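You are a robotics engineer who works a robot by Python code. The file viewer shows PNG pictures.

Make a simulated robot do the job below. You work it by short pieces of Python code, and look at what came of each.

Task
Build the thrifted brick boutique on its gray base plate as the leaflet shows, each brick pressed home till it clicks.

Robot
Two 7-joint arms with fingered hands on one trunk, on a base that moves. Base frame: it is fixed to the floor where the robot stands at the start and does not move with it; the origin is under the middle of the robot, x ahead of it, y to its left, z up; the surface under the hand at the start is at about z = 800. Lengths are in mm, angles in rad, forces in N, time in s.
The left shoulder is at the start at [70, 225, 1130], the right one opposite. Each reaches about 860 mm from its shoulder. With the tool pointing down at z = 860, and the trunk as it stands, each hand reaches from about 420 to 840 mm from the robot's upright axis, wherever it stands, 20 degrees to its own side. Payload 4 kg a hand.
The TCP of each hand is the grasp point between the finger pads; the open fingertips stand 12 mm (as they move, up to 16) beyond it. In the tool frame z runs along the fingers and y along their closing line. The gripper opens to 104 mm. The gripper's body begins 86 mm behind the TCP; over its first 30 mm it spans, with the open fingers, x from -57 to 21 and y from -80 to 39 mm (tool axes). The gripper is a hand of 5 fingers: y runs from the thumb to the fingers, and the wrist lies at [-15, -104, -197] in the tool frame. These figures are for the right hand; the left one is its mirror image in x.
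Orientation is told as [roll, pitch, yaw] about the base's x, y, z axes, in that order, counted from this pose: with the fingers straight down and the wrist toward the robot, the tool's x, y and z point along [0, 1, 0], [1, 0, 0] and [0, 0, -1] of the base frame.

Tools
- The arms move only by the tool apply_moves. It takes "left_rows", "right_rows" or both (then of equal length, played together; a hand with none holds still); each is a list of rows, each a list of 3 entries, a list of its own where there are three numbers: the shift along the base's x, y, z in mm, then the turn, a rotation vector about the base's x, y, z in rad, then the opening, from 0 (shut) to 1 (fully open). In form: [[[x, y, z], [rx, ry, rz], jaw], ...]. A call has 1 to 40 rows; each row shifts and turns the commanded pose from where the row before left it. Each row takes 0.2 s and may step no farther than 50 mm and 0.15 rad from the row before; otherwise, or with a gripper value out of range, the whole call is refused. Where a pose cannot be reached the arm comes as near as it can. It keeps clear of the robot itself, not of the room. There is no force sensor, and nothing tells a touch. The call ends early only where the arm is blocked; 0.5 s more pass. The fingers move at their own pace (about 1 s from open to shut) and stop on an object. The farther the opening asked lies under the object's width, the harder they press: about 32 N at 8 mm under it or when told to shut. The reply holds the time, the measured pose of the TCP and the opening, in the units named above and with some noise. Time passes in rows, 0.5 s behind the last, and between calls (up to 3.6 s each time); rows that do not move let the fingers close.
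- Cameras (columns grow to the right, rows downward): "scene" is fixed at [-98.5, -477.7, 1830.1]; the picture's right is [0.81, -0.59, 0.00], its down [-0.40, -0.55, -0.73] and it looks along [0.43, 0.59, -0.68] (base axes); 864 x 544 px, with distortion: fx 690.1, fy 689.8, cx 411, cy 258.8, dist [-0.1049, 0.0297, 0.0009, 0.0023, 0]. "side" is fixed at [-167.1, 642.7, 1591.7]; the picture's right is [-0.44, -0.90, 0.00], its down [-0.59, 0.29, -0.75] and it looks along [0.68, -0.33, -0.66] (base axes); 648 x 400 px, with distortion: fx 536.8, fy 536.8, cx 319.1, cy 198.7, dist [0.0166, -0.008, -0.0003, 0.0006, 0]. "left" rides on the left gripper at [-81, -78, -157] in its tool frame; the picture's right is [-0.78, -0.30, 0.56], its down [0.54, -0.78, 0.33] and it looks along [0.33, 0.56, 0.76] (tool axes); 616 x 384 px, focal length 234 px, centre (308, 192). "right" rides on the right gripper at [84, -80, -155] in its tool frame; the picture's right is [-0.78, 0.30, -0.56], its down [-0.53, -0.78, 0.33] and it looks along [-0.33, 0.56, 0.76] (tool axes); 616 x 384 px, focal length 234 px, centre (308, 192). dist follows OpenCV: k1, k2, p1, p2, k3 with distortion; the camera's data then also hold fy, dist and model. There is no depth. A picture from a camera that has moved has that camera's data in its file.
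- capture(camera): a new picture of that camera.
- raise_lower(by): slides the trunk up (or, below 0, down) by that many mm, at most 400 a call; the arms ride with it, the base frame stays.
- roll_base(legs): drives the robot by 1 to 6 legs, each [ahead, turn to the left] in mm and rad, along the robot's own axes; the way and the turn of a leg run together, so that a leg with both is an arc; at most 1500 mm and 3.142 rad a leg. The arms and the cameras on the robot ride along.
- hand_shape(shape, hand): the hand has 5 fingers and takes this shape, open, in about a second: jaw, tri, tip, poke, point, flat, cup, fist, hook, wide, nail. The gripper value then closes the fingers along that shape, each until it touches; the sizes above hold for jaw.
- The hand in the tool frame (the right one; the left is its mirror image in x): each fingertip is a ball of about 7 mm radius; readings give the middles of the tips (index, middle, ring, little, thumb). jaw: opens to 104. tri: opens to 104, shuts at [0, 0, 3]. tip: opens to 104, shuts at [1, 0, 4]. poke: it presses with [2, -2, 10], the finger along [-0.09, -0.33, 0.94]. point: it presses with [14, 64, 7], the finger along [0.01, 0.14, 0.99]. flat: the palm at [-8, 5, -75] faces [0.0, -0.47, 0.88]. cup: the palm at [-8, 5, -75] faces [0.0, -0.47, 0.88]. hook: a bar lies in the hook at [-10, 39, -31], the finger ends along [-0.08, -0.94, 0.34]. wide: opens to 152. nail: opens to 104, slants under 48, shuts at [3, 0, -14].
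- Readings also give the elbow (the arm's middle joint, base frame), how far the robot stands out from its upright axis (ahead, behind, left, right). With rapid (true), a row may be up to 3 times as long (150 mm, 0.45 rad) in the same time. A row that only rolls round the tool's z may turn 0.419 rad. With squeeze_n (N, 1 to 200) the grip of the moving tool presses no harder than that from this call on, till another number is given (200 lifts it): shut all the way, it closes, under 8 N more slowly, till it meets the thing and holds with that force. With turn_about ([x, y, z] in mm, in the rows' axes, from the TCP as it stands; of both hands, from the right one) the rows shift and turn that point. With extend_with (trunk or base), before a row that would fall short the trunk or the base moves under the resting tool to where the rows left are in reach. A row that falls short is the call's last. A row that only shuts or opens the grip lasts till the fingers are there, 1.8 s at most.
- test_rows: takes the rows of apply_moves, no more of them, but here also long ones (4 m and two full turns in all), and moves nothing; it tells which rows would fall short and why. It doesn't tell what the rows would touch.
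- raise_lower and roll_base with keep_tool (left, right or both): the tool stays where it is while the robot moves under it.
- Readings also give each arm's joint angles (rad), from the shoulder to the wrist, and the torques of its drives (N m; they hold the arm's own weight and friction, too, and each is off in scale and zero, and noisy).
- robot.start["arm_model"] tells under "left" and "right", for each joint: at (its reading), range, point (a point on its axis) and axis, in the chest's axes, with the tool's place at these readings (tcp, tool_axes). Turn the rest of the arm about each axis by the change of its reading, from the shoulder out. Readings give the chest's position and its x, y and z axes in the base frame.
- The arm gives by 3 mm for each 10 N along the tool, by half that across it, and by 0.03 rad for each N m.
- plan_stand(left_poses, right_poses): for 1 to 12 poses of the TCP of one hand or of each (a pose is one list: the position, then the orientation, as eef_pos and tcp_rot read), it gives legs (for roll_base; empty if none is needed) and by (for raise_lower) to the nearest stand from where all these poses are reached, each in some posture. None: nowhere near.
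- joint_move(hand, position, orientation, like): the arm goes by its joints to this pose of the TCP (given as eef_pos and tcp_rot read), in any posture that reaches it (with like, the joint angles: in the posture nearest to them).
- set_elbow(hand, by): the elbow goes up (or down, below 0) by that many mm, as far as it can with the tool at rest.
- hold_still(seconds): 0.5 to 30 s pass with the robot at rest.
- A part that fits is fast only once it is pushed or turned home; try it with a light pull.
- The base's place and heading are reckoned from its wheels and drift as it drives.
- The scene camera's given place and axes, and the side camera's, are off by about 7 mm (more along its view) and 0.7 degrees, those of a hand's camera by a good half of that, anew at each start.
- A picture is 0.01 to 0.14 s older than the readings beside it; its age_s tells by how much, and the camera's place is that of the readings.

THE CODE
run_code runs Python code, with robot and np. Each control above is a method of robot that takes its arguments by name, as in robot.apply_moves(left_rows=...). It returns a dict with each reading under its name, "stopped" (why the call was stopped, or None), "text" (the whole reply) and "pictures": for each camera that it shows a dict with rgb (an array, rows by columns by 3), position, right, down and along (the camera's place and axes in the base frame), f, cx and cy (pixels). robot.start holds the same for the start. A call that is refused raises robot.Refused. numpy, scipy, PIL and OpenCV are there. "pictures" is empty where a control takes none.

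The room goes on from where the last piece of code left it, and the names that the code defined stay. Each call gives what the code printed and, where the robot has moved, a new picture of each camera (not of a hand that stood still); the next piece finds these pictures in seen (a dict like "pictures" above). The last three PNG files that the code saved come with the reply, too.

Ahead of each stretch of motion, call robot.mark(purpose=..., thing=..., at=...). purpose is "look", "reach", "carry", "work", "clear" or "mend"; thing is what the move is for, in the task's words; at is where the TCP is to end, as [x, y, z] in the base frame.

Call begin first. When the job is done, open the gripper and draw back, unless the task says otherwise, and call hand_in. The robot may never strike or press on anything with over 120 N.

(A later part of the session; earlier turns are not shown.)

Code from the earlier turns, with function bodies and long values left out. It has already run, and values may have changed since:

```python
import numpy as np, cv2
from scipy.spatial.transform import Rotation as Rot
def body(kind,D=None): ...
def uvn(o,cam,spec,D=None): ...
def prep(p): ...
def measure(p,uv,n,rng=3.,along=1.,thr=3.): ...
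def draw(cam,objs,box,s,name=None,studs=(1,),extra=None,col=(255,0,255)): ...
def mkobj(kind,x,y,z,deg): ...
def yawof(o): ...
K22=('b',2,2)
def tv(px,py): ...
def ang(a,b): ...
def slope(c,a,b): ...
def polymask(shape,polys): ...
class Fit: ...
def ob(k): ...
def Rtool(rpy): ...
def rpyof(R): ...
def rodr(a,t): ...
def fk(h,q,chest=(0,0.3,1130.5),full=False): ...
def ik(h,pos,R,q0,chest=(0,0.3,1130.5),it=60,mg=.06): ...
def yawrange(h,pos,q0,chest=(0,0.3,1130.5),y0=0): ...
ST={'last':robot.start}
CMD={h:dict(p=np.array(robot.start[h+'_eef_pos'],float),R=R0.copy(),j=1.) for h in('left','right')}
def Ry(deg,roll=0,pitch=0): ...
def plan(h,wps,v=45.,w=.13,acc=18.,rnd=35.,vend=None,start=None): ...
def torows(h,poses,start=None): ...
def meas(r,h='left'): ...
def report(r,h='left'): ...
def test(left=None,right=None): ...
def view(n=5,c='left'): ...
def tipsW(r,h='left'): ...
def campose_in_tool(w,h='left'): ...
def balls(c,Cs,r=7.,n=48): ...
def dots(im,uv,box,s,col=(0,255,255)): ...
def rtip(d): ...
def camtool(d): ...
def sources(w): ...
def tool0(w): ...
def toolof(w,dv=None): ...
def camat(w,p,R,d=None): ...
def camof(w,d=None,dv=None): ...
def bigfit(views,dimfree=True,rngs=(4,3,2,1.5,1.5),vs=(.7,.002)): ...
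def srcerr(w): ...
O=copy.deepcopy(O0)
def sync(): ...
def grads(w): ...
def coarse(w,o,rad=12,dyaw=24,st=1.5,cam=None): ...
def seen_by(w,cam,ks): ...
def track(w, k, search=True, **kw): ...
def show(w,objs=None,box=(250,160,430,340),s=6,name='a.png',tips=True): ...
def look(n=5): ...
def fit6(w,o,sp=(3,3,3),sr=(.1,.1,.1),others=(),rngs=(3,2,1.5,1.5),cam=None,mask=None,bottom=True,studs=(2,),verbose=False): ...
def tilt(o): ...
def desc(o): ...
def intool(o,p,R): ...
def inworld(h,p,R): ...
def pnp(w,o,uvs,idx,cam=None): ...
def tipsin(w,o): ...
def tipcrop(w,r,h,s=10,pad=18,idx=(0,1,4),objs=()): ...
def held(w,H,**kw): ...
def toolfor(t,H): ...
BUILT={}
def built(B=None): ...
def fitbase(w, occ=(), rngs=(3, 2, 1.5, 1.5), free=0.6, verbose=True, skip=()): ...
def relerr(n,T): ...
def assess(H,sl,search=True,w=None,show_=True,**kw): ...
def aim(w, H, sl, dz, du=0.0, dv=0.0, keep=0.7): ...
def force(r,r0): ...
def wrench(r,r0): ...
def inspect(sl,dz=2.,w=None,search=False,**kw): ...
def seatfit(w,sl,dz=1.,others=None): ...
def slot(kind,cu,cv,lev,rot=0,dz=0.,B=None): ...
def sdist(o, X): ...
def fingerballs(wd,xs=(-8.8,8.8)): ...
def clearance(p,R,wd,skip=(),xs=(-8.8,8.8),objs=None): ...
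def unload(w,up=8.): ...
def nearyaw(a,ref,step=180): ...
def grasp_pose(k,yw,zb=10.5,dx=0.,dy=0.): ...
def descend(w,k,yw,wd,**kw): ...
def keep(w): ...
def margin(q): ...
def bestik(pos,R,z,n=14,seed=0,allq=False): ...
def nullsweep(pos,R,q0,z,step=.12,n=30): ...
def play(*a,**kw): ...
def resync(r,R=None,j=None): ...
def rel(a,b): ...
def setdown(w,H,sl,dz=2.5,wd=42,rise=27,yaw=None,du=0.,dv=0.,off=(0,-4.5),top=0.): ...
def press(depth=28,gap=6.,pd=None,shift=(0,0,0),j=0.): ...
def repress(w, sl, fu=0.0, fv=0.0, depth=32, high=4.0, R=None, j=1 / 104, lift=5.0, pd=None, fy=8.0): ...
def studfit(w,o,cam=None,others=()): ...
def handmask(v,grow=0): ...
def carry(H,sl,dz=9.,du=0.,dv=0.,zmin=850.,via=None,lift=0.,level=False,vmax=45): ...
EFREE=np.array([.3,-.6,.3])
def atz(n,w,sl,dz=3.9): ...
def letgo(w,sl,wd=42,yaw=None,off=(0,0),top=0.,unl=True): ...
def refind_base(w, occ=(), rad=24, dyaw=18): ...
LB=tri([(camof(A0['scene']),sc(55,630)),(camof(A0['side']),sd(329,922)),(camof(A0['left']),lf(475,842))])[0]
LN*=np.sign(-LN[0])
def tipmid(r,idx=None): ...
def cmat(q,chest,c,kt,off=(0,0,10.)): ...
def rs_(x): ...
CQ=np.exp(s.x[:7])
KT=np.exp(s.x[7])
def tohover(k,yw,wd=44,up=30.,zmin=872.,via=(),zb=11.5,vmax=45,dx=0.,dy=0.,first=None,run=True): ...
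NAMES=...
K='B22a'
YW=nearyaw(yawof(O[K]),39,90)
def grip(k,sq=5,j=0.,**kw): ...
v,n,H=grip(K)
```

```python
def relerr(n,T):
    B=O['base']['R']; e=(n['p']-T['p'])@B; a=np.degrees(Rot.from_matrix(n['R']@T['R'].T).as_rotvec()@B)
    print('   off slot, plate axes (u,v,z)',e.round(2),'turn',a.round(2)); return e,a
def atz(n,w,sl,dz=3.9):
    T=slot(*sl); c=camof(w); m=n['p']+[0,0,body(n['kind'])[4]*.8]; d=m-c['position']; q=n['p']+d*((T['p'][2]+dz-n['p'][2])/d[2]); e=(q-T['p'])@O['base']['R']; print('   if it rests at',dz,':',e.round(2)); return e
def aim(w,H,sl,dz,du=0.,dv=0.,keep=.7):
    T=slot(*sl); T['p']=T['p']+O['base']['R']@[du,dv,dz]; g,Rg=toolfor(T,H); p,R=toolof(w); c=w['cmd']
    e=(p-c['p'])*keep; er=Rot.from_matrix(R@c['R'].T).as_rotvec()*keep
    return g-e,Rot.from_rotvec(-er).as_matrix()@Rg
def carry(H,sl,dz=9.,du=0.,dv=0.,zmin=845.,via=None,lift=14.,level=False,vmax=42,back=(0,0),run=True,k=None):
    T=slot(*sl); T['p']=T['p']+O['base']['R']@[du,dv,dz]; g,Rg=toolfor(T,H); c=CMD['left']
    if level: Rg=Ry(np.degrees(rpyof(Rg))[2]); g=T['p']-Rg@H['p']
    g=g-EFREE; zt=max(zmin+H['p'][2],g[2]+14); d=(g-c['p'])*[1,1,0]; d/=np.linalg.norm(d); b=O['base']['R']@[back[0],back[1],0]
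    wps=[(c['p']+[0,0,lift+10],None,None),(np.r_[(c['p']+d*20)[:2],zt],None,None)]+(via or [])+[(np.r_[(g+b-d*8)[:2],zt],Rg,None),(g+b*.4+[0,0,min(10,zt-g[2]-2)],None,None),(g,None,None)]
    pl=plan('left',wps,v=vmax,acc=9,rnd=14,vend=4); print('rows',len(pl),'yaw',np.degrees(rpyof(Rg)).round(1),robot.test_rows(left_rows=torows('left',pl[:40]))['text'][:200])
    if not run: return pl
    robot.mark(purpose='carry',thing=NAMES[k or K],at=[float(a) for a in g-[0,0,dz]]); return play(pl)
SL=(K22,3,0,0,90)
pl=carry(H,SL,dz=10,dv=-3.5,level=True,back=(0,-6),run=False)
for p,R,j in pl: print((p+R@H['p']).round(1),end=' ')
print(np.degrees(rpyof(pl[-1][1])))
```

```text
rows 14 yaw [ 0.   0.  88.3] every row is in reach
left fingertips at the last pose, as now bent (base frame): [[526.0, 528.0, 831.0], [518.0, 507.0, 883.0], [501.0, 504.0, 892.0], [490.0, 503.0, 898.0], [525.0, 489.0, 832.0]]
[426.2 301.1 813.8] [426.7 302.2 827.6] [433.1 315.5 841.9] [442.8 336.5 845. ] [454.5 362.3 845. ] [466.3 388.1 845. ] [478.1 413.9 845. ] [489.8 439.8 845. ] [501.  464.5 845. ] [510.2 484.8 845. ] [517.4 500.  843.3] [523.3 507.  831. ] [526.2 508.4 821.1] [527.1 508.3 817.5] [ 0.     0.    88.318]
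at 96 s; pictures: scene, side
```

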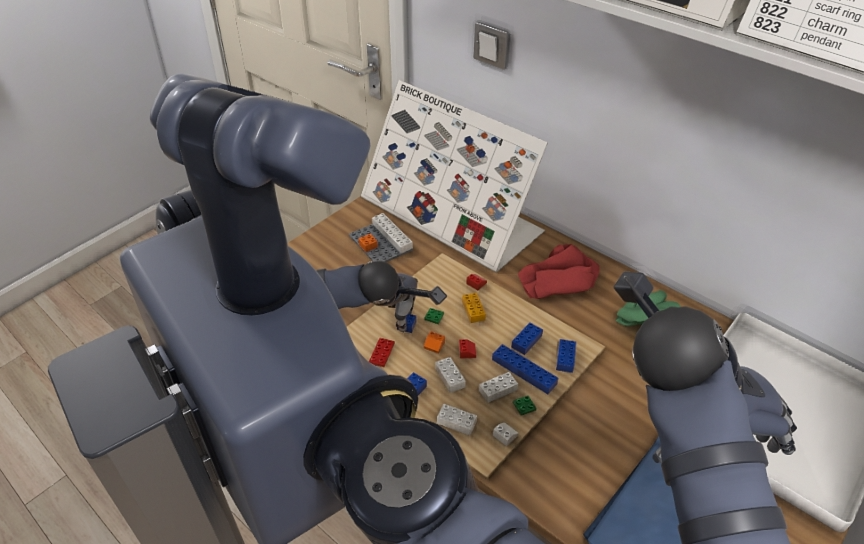

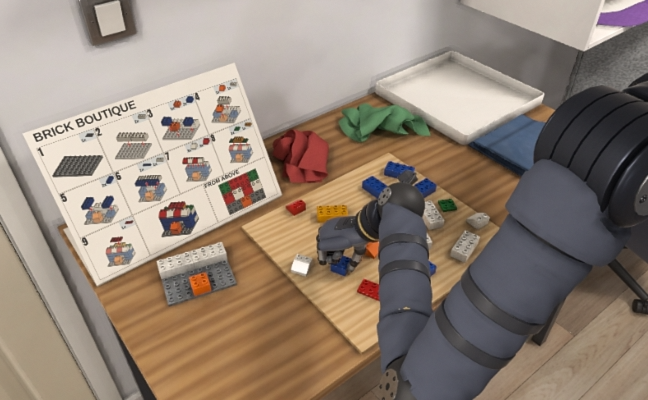

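```python
r=carry(H,SL,dz=10,dv=-3.5,level=True,back=(0,-6),zmin=847); rfree=r
v,n,H=assess(H,SL)
```

```text
rows 14 yaw [ 0.   0.  88.3] every row is in reach
left fingertips at the last pose, as now bent (base frame): [[526.0, 528.0, 831.0], [518.0, 507.0, 883.0], [500.0, 504.0, 892.0], [489.0, 503.0, 898.0], [525.0, 489.0, 832.0]]
t 99.2 stop None | pos [524.9 509.3 836.6] err [-0.8  -1.06  0.87] fk err [ 0.12 -0.5  -1.07] rot err [-0.    -0.003  0.001] w 17.0 chest [0.3, 0.1, 1289.5]
   q [0.384, 0.497, -0.106, 1.272, -0.141, -1.578, 1.466] tips [[0.2, 14.6, 3.6], [8.0, -2.8, -56.4], [24.9, -5.9, -63.9], [36.5, -6.1, -69.4], [-0.8, -21.0, 2.5]]
base moved [ 0.01 -1.07] -0.26 dv [-0.007  0.742  0.382 -0.001  0.001  0.   ] mads {'base': (121, 0.24), 'W1': (203, 0.17), 'W2': (171, 0.16)}
held p [526.18 506.91 817.89] yaw -2.08 tilt [-1.   -0.08] sd [0.36 0.47 0.65 0.7  0.43 0.4 ] mad 0.11 n 114
   in tool [-0.98 -3.58 17.97] tips in brick [[-1.4, 17.9, 14.7], [-9.1, -0.5, 74.4], [-0.1, -17.7, 15.2]]
   off slot, plate axes (u,v,z) [-0.16 -4.54 10.11] turn [ 0.09 -1.    0.97]
   tool err [-0.46  0.19  0.12] [-0.001 -0.003  0.002] tq [13.74, 7.41, 3.81, 5.08]
at 99 s; pictures: scene, left, side, a.png
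```

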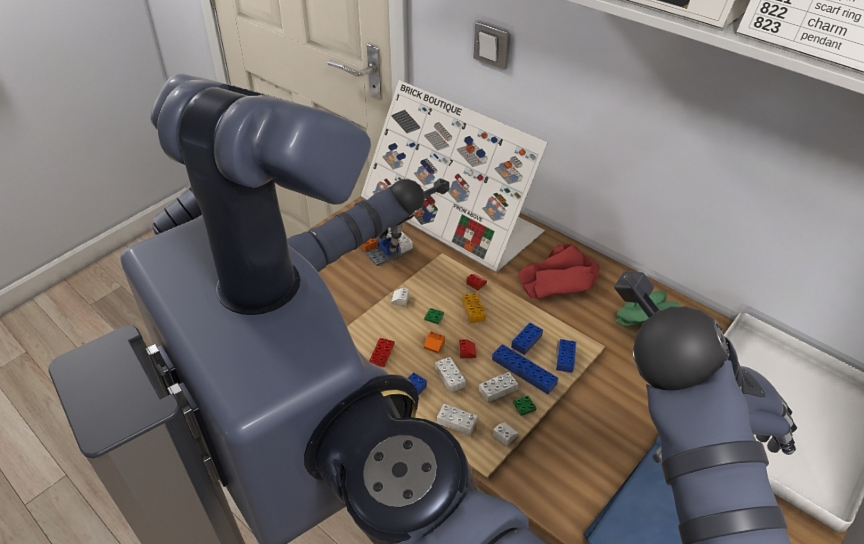

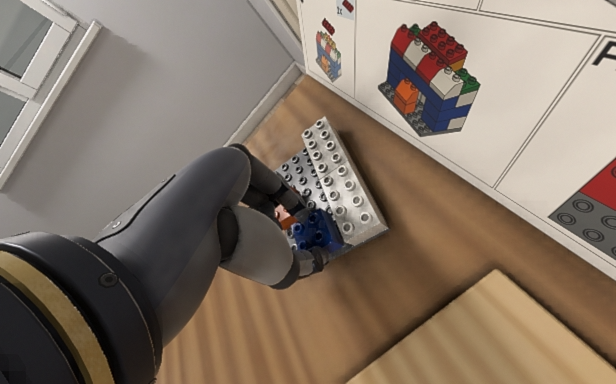

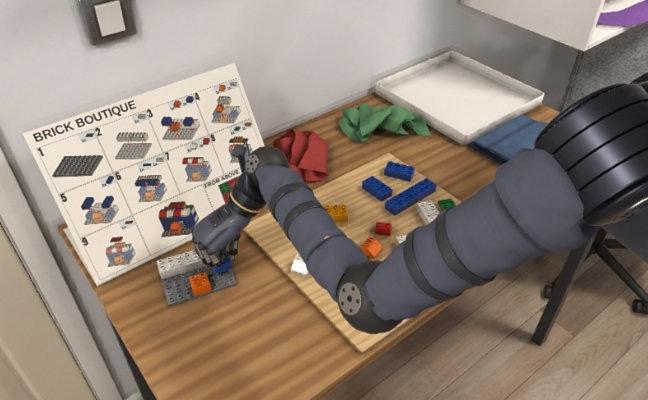

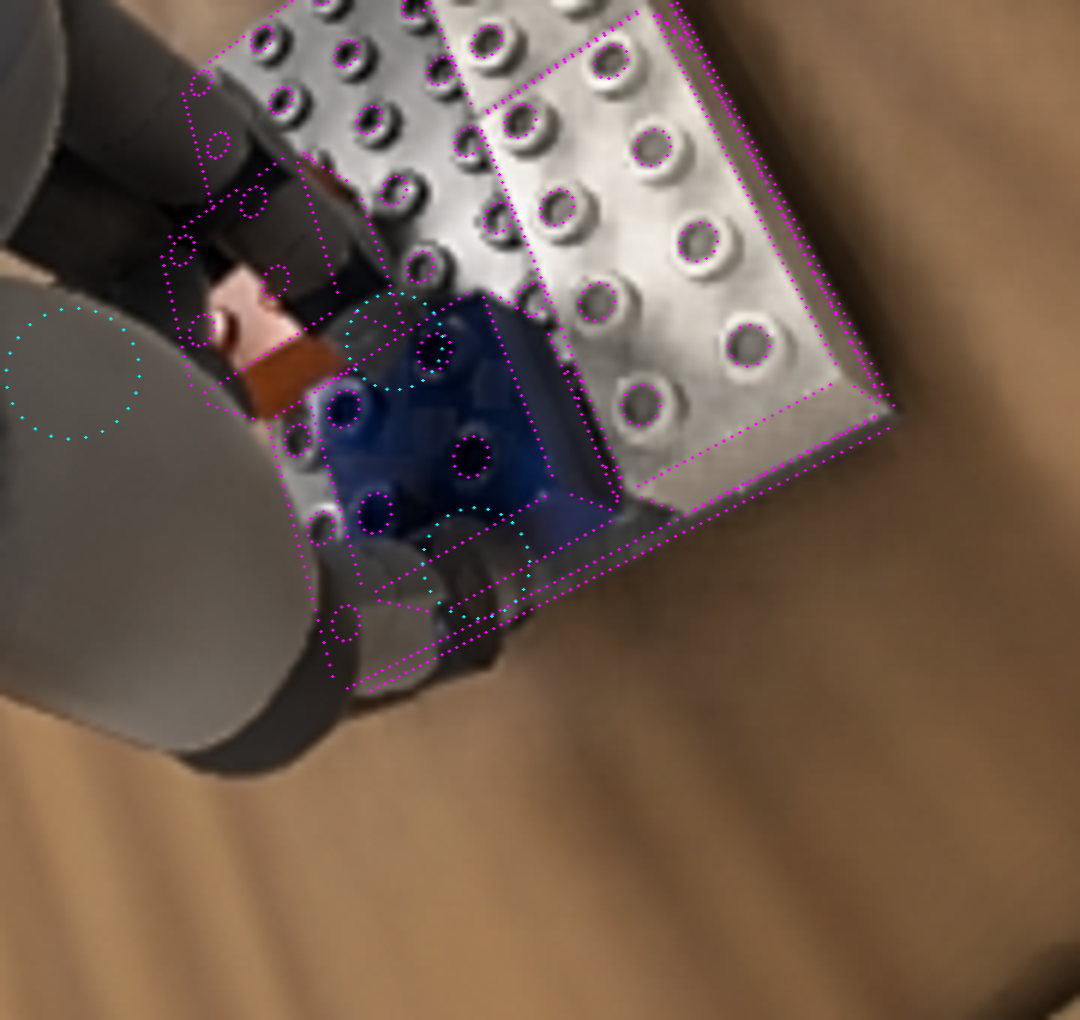

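```python
def lower(w,H,sl,dz=3.,du=0.,dv=0.,level=True,mid=7.5,search=False):
    g,Rg=aim(w,H,sl,dz,du=du,dv=dv,keep=1.); c=CMD['left']; j=c['j']
    if level:
        R2=Ry(np.degrees(rpyof(Rg))[2]); g=g+Rg@H['p']-R2@H['p']; Rg=R2
    ps=plan('left',[(g+[0,0,mid-dz],Rg,j),(g,Rg,j)],v=5,acc=4,rnd=1.5,vend=2.5)
    r=play(ps); print('force',force(r,rfree).round(1))
    w,n,h=assess(H,sl,search=search); atz(n,w,sl); return w,n,h
v,n,H=lower(v,H,SL,dz=3.,dv=-.2)
```

```text
t 100.1 stop None | pos [529.7 509.  828. ] err [-0.39 -0.98 -0.62] fk err [ 0.37 -1.   -0.45] rot err [-0.    -0.001  0.003] w 17.0 chest [0.3, 0.1, 1289.5]
   q [0.394, 0.49, -0.115, 1.241, -0.145, -1.548, 1.463] tips [[0.2, 14.6, 3.6], [8.0, -2.8, -56.4], [24.9, -5.9, -63.9], [36.5, -6.1, -69.4], [-0.8, -21.0, 2.5]]
force [ 0.4 -0.3 -0. ]
base moved [ 0.09 -0.25] -0.06 dv [-0.063  0.171  1.021 -0.     0.001  0.   ] mads {'base': (62, 0.25), 'W1': (206, 0.15), 'W2': (172, 0.17)}
held p [530.2  505.53 812.34] yaw -1.73 tilt [-2.48  6.41] sd [0.61 0.5  0.8  0.69 0.88 0.48] mad 0.22 n 90
   in tool [-0.68 -4.31 16.67] tips in brick [[-2.1, 18.3, 13.7], [-16.9, -1.4, 71.6], [-1.7, -17.3, 13.3]]
   off slot, plate axes (u,v,z) [ 0.77 -0.5   4.56] turn [-6.38 -2.56  1.53]
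   tool err [-0.42 -0.1   0.39] [-0.001 -0.002  0.004] tq [12.48, 8.07, 3.97, 5.54]
   if it rests at 3.9 : [ 0.45 -0.83  3.9 ]
at 100 s; pictures: scene, left, side, a.png
```

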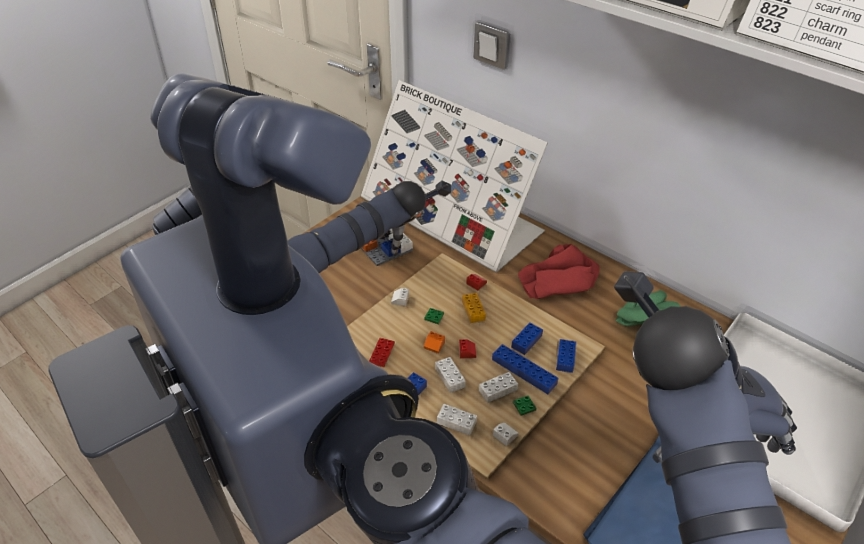

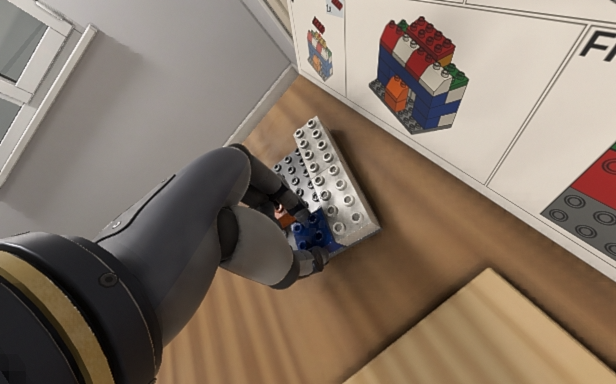

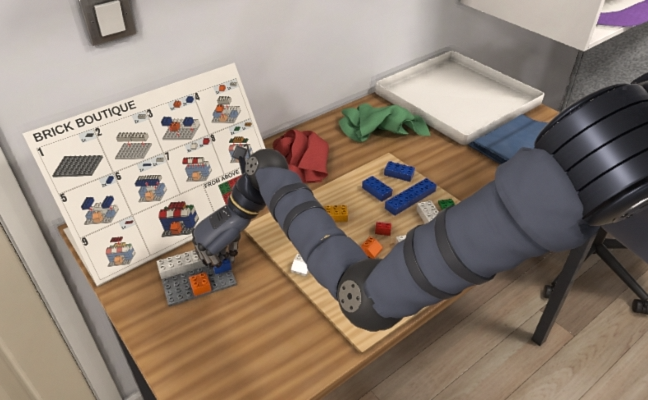

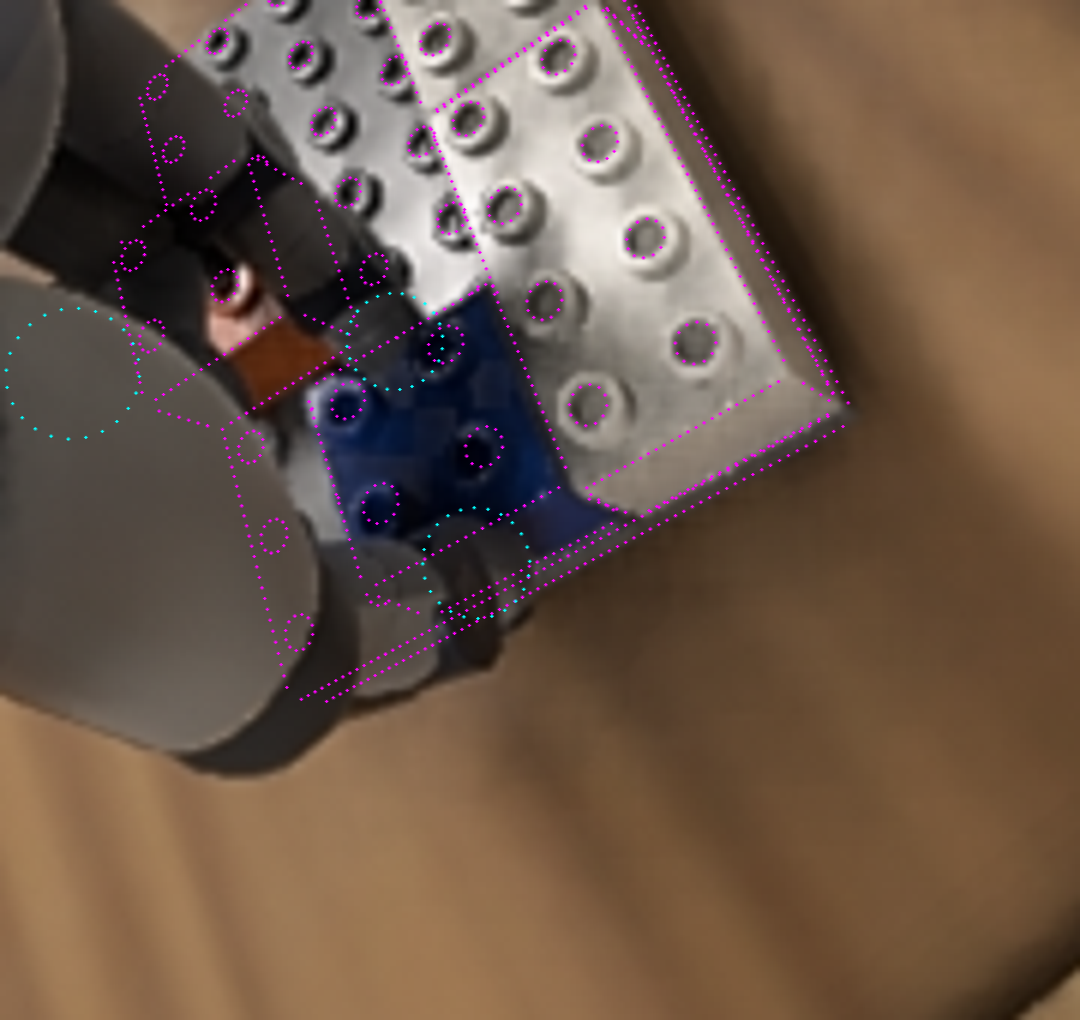

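```python
def levelfit(w,sl,dz=3.9,sz=1.5,start=None,sr=(.01,.01,.05),rngs=(2.5,1.5,1.2,1.2),show_=True,box=(270,180,380,290),s=9):
    o=start or slot(*sl,dz=dz); n=fit6(w,o,sp=(2,2,sz),sr=sr,others=built(),rngs=rngs); print('level fit',desc(n)); relerr(n,slot(*sl)); atz(n,w,sl,dz)
    if show_: show(w,[n,O['base']]+built(),box=box,s=s,tips=False)
    return n
n=levelfit(v,SL,3.5); print(studfit(v,slot(*SL,dz=3.9),others=built())); print(intool(n,*toolof(v))['p'])
```

```text
level fit p [531.08 506.05 812.02] yaw -2.82 tilt [-0.09  0.05] sd [0.48 0.42 0.78 0.44 0.46 0.42] mad 0.22 n 89
   off slot, plate axes (u,v,z) [0.2  0.35 4.25] turn [-0.05 -0.09  0.29]
   if it rests at 3.5 : [-0.16 -0.02  3.5 ]
{(-1, 1): [0.21, -0.0], (1, -1): [0.18, 0.03]}
[-1.537 -3.754 16.993]
at 100 s; pictures: a.png
```

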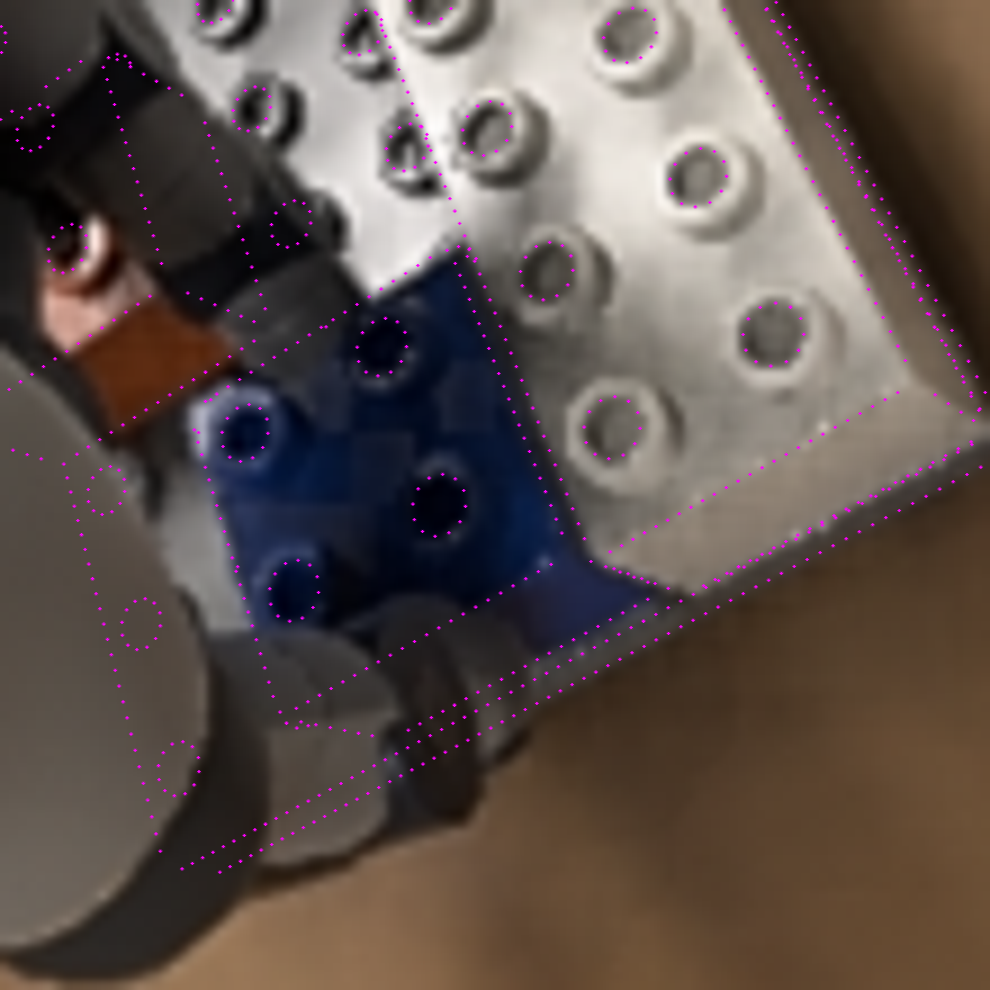

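```python
TIPM={'tip':np.array([-.8,-1.3,0]),'tri':np.array([0,2.,0])}
def ztouch(sl): T=slot(*sl); return T['p'][2]+body(T['kind'])[4]+4.4+6.5+4
def release(w,sl,wd=44,fu=0.,fv=0.,yaw=None,close=True,side=None,top=10.):
    c=CMD['left']; g,Rg=c['p'],c['R']; T=slot(*sl); e=(toolof(w)[0]-w['cmd']['p'])*.7
    yw=yaw if yaw is not None else nearyaw(yawof(T),np.degrees(rpyof(Rg))[2],90); Rp=Ry(yw)
    q=T['p']+O['base']['R']@[fu,fv,0]-Rp@TIPM[ST['last']['left_shape']]-e; q[2]=ztouch(sl)+top
    g2=g+(Rg[:,1]*side if side is not None else 0)
    ps=[(g,Rg,wd/104)]+plan('left',[(g2+[0,0,4],None,wd/104),(np.r_[g2[:2],q[2]-5],None,wd/104),(q,Rp,wd/104)],v=16,acc=8,rnd=3,start=dict(p=g,R=Rg,j=wd/104))
    if close: ps+=[(q,Rp,0.)]
    robot.mark(purpose='work',thing=NAMES[K],at=[float(q[0]),float(q[1]),float(ztouch(sl))])
    return play(ps)
def push(w,sl,pts,F=30.,high=4.,R=None,hop=6.,z=None,m=None,back=False):
    # press with the shut finger tips at each point (plate axes, from the brick's middle)
    c=CMD['left']; R=c['R'] if R is None else R; T=slot(*sl); r0=ST['last']; p,_=toolof(w); e=p-c['p']; loaded=e[2]>3; e=EFREE*[1,1,0] if loaded else e*.7
    zc=ztouch(sl) if z is None else z; m=TIPM[r0['left_shape']] if m is None else np.array(m,float)
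    Cx=cmat(r0['left_joint angles'],r0['chest position'],CQ,KT)[2][:,2]; pd=-Cx/Cx[2]*[.9,1,1]; depth=F*.68
    ps=[]; cur=dict(c); last=(p-e) if loaded else None
    for fu,fv in pts:
        q=T['p']+O['base']['R']@[fu,fv,0]-R@m-e; q[2]=zc
        wps=[]
        if last is not None: wps=[(np.r_[last[:2],zc+.5],None,0.),(np.r_[last[:2],zc+high+hop],None,0.),(q+[0,0,high+hop],R,0.)]
        elif np.linalg.norm((q-c['p'])[:2])>.5: wps=[(np.r_[q[:2],min(c['p'][2],zc+high+4)],R,0.)]
        if last is not None:
            a=plan('left',wps,v=14,acc=8,rnd=3,vend=5,start=cur); ps+=a; cur=dict(p=a[-1][0],R=a[-1][1],j=0.); wps=[]
        a=plan('left',wps+[(q+[0,0,high],R,0.),(q+pd*depth,R,0.)],v=8,acc=5,rnd=1,vend=5,start=cur); ps+=a+([a[-1]] if (fu,fv)!=tuple(pts[-1]) else []); cur=dict(p=a[-1][0],R=R,j=0.); last=q
    r=play(ps); print('force',force(r,rfree).round(1),'rows',len(ps)); ST['touch']=last; return r
r=release(v,SL,44,side=-2.5); rfree=r
v=look(); fitbase(v,[slot(*SL,dz=4)]); n=levelfit(v,SL)
```

```text
t 104.6 stop None | pos [530.2 508.4 851.6] err [-0.11  0.72  0.41] fk err [-0.36 -0.71 -0.76] rot err [-0.    -0.002  0.004] w 0.1 chest [0.3, 0.1, 1289.5]
   q [0.394, 0.504, -0.105, 1.309, -0.134, -1.609, 1.433] tips [[-2.7, 3.1, 4.2], [7.7, -4.1, -46.8], [24.8, -7.3, -55.5], [36.2, -8.1, -61.6], [0.2, -7.1, 2.7]]
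base moved [ 0.27 -0.15] 0.0 dv [-0.185  0.104  0.536  0.     0.001  0.   ] mads {'base': (126, 0.23), 'W1': (195, 0.13), 'W2': (168, 0.23), 'O22': (2, 0.36)}
level fit p [530.86 506.32 810.75] yaw -2.68 tilt [-0.03 -0.09] sd [0.43 0.36 0.94 0.41 0.51 0.43] mad 0.20 n 101
   off slot, plate axes (u,v,z) [-0.2  -0.16  2.97] turn [ 0.09 -0.03  0.44]
   if it rests at 3.9 : [0.21 0.25 3.9 ]
at 105 s; pictures: scene, left, side, a.png
```

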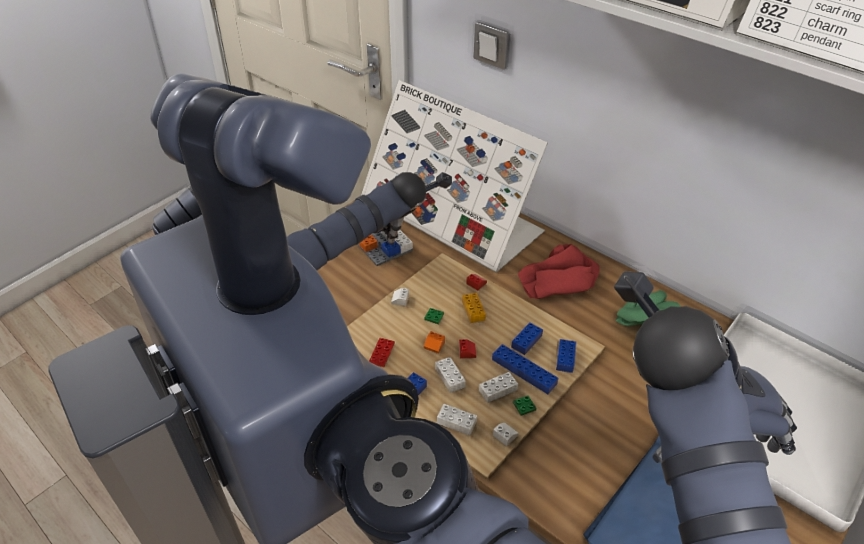

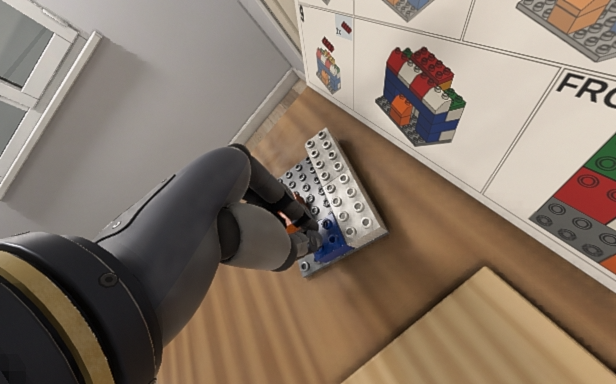

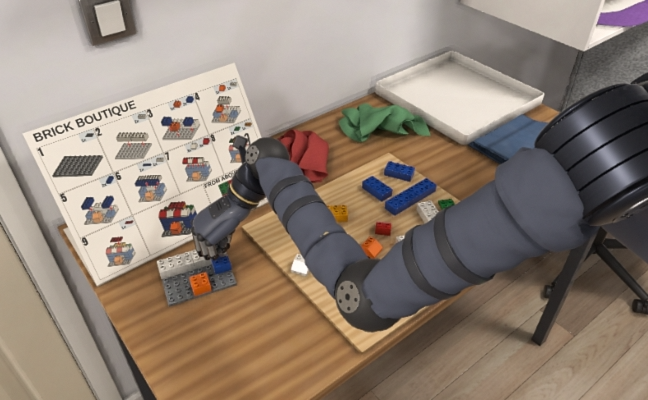

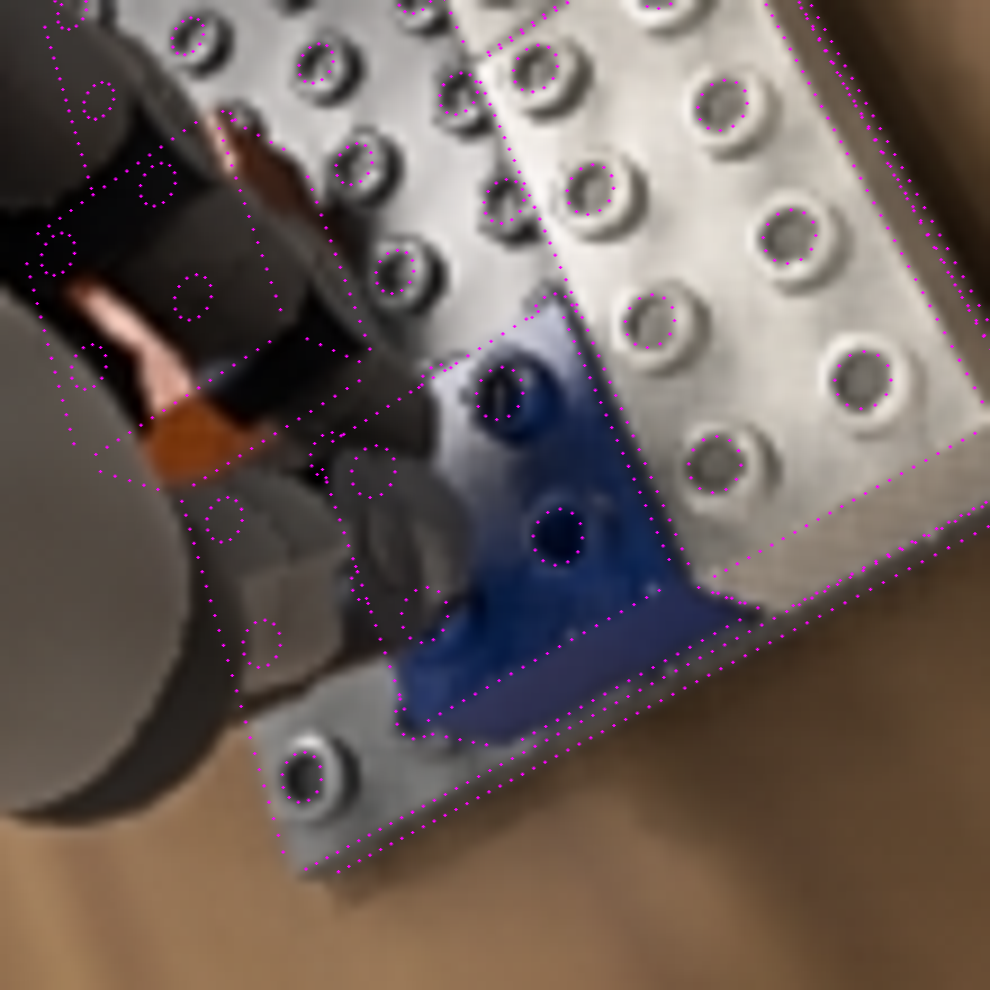

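```python
r=push(v,SL,[(0,0)],F=31,m=tipmid(rfree)*[1,1,0])
v=look(); fitbase(v,[slot(*SL)]); n=levelfit(v,SL,0.); seatfit(v,SL); print(tipsin(v,n))
```

```text
t 105.9 stop None | pos [530.1 506.3 840.6] err [ 5.99 -0.16 20.49] fk err [ 4.61 -1.72 18.07] rot err [ 0.009 -0.029  0.004] w 0.1 chest [-2.9, -4.5, 1291.1]
   q [0.382, 0.492, -0.101, 1.278, -0.152, -1.552, 1.457] tips [[-2.7, 3.1, 4.2], [8.2, -2.8, -57.8], [25.0, -5.5, -64.7], [37.1, -6.6, -69.0], [0.8, -4.7, 2.4]]
force [ 3.6 -1.2 30.7] rows 5
base moved [-0.24 -0.29] 0.01 dv [ 0.164  0.204  1.291  0.001  0.001 -0.   ] mads {'base': (99, 0.25), 'W1': (197, 0.16), 'W2': (169, 0.18)}
level fit p [531.3  505.9  807.37] yaw -3.47 tilt [ 0.11 -0.15] sd [0.39 0.35 0.88 0.39 0.5  0.43] mad 0.17 n 94
   off slot, plate axes (u,v,z) [-0.11  0.51 -0.4 ] turn [ 0.15  0.11 -0.37]
   if it rests at 0.0 : [0.08 0.68 0.  ]
   seat dz -0.45 tilt [-0.4  1. ] mad 0.19 | level: dz -0.79 mad 0.28 n 94
[[1.3, 3.8, 29.5], [-10.9, -2.7, 91.2], [-2.1, -4.0, 31.2]]
at 106 s; pictures: scene, right, left, side, a.png
```

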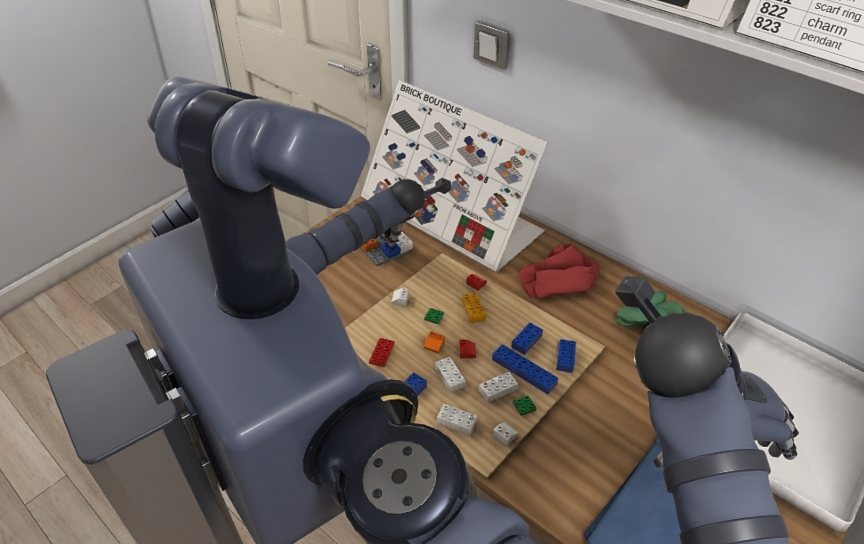

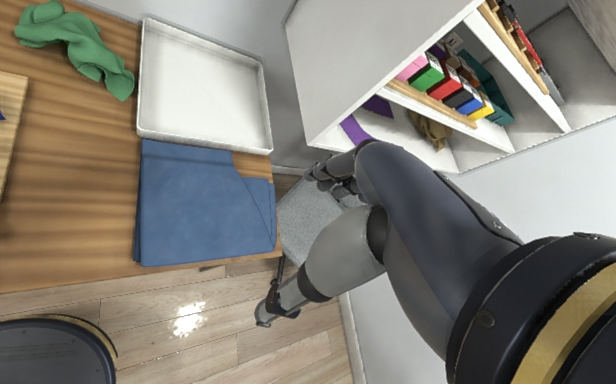

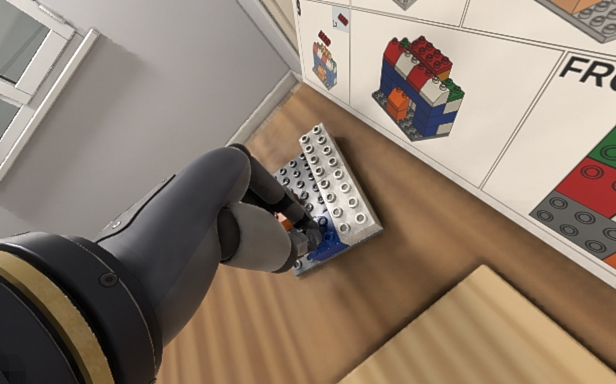

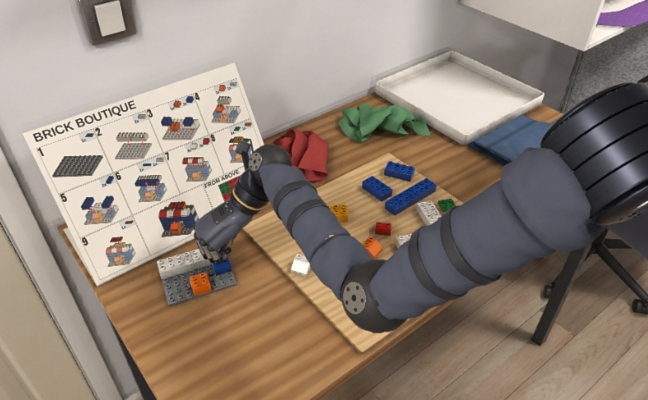

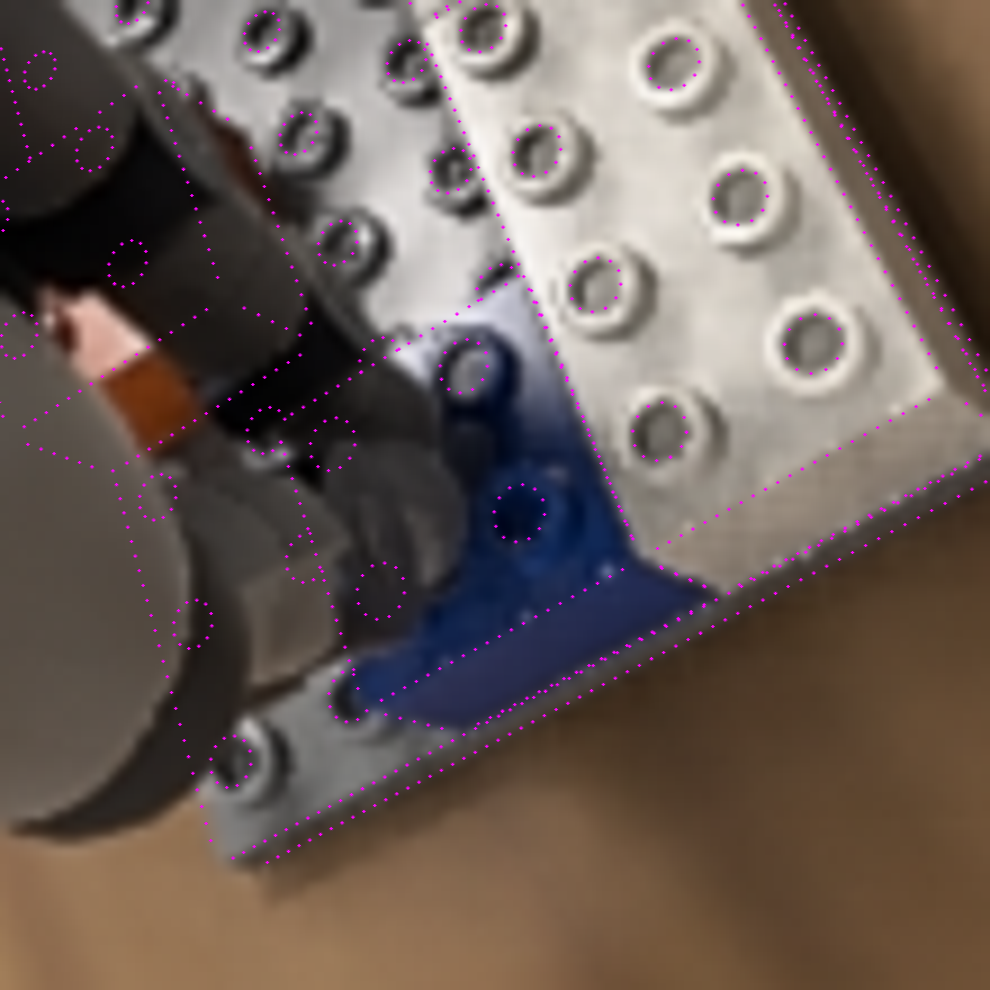

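```python
BUILT[K]=SL; O[K]['on']='plate'
def off():
    q=ST['touch']; return [(q+[0,0,1.],None,None),(q+[0,0,12],None,None)]
def ikpath(pl,q0=None):
    q=np.array(q0 if q0 is not None else ST['last']['left_joint angles']); z=ST['last']['chest position'][2]; mm=9; ok_=True
    for p,R,j in pl:
        q,ok=ik('left',p,R,q,(0,0,z),it=60,mg=.05); mm=min(mm,margin(q)); ok_&=ok
    return ok_,round(mm,2),q.round(2)
K='B22b'
for yw in (106,16):
    YW=nearyaw(yawof(O[K]),yw,90); pl=tohover(K,YW,first=off(),run=False,zb=12); print(YW,ikpath(pl),bestik(pl[-1][0]-[0,0,30],pl[-1][1],1290))
```

```text
rows 14 clear {}
left hand would fall short: row 10, 11, 12, 13 (row 10: the arm would meet the robot's body; short by 34.0 mm and 0.035 rad; another posture of the arm reaches the last pose; with extend_with the robot looks for a place from which the rows are in reach)
left fingertips at the last pose, as now bent 
105.73418614608985 (False, np.float64(0.05), array([-0.13, -0.35, -0.24,  1.9 , -1.04, -1.96,  1.72])) (np.float64(0.3960021159521028), array([ 1.31 ,  0.34 , -2.164,  1.807, -1.809,  1.611,  0.323]))
rows 15 clear {'W3': 4.6}
every row is in reach
left fingertips at the last pose, as now bent (base frame): [[352.0, 166.0, 852.0], [343.0, 174.0, 913.0], [336.0, 190.0, 920.0], [332.0, 201.0, 925.0], [343.0, 166.0, 854.0]]
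15.734186146089854 (True, np.float64(0.21), array([-0.17,  0.52, -0.67,  2.28, -0.28, -1.5 ,  1.08])) (np.float64(0.31302600183948615), array([-0.151,  0.557, -0.722,  2.2  , -0.29 , -1.427,  1.161]))
at 106 s; pictures: scene, side
```

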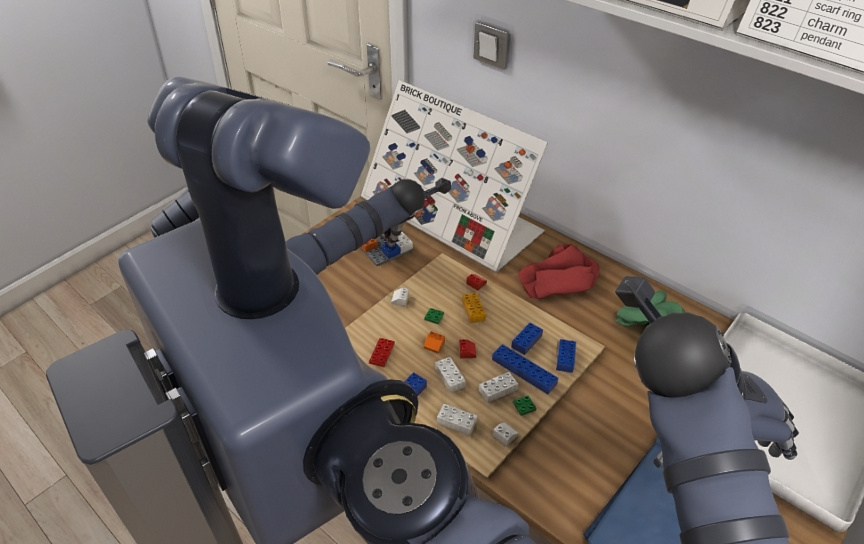

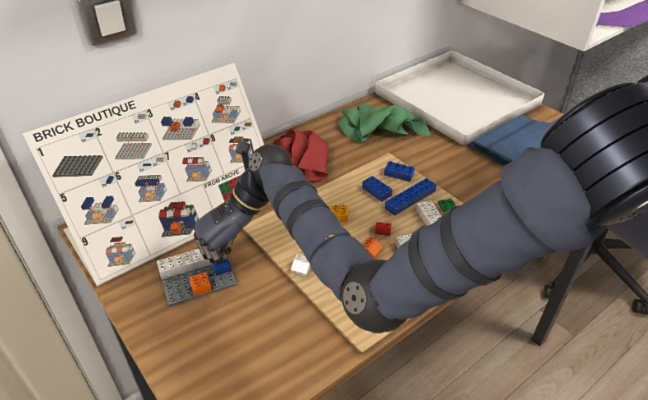

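```python
def tohover(k,yw,wd=44,up=30.,zmin=872.,via=(),zb=12.,vmax=45,dx=0.,dy=0.,unl=True,run=True,rise=14.):
    g,R=grasp_pose(k,yw,zb=zb,dx=dx,dy=dy); c=CMD['left']; h=g+[0,0,up]-EFREE; d=(h-c['p'])*[1,1,0]; d/=np.linalg.norm(d); zt=max(zmin,h[2]+8)
    pre=[]; st=c
    if unl:
        q=ST['touch']; pre=[((c['p']+q)/2,c['R'],c['j']),(q+[0,0,.5],c['R'],c['j'])]; st=dict(p=pre[-1][0],R=c['R'],j=c['j'])
    p0=st['p']+[0,0,rise]
    wps=[(p0,None,None),(np.r_[(p0+d*25)[:2],max(zt,p0[2]+6)],None,None)]+list(via)+[(np.r_[(h-d*20)[:2],max(h[2]+12,zmin-6)],R,wd/104),(h,None,None)]
    pl=pre+plan('left',wps,v=vmax,acc=13,rnd=22,vend=5,start=st); print('rows',len(pl),'clear',clearance(g,R,wd,skip=(k,)),ikpath(pl))
    t=robot.test_rows(left_rows=torows('left',pl[:40]))['text']; print(t[:260].split('\n')[0])
    if run:
        assert 'every row' in t
        robot.mark(purpose='reach',thing=NAMES[k],at=[float(a) for a in g]); return play(pl)
    return pl
def loose(): return [O[k] for k in O if O[k].get('on','board')=='board' and k!='base']
r=tohover(K,YW)
v=look(); track(v,K); show(v,loose(),box=(240,150,420,330))
```

```text
rows 17 clear {'W3': 4.6} (True, np.float64(0.21), array([-0.17,  0.52, -0.67,  2.28, -0.28, -1.5 ,  1.08]))
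every row is in reach
t 109.5 stop None | pos [348.2 166.6 857.3] err [-0.04 -0.22  1.25] fk err [-0.52 -0.54  0.6 ] rot err [0.001 0.003 0.   ] w 43.1 chest [0.2, 0.4, 1290.7]
   q [-0.15, 0.534, -0.684, 2.286, -0.271, -1.517, 1.093] tips [[0.4, 28.3, 4.1], [8.4, -4.4, -48.2], [24.5, -6.6, -55.0], [36.0, -7.3, -62.4], [0.3, -30.0, 2.8]]
n 2013 mad 0.188
B22b moved [ 0.04 -0.13] 0.26 now [348.58 166.09 810.35] -74.01 dv [ 0.1    0.205  0.076  0.002 -0.003  0.001]
  mads {'Y': 0.19, 'W3': 0.15, 'W4': 0.14, 'W5': 0.21, 'B24a': 0.27, 'B24b': 0.28, 'B28': 0.23, 'G2': 0.17, 'OS': 0.15, 'RS1': 0.18, 'RS2': 0.24, 'WS2': 0.2, 'B22b': 0.15}
at 110 s; pictures: scene, right, left, side, a.png
```

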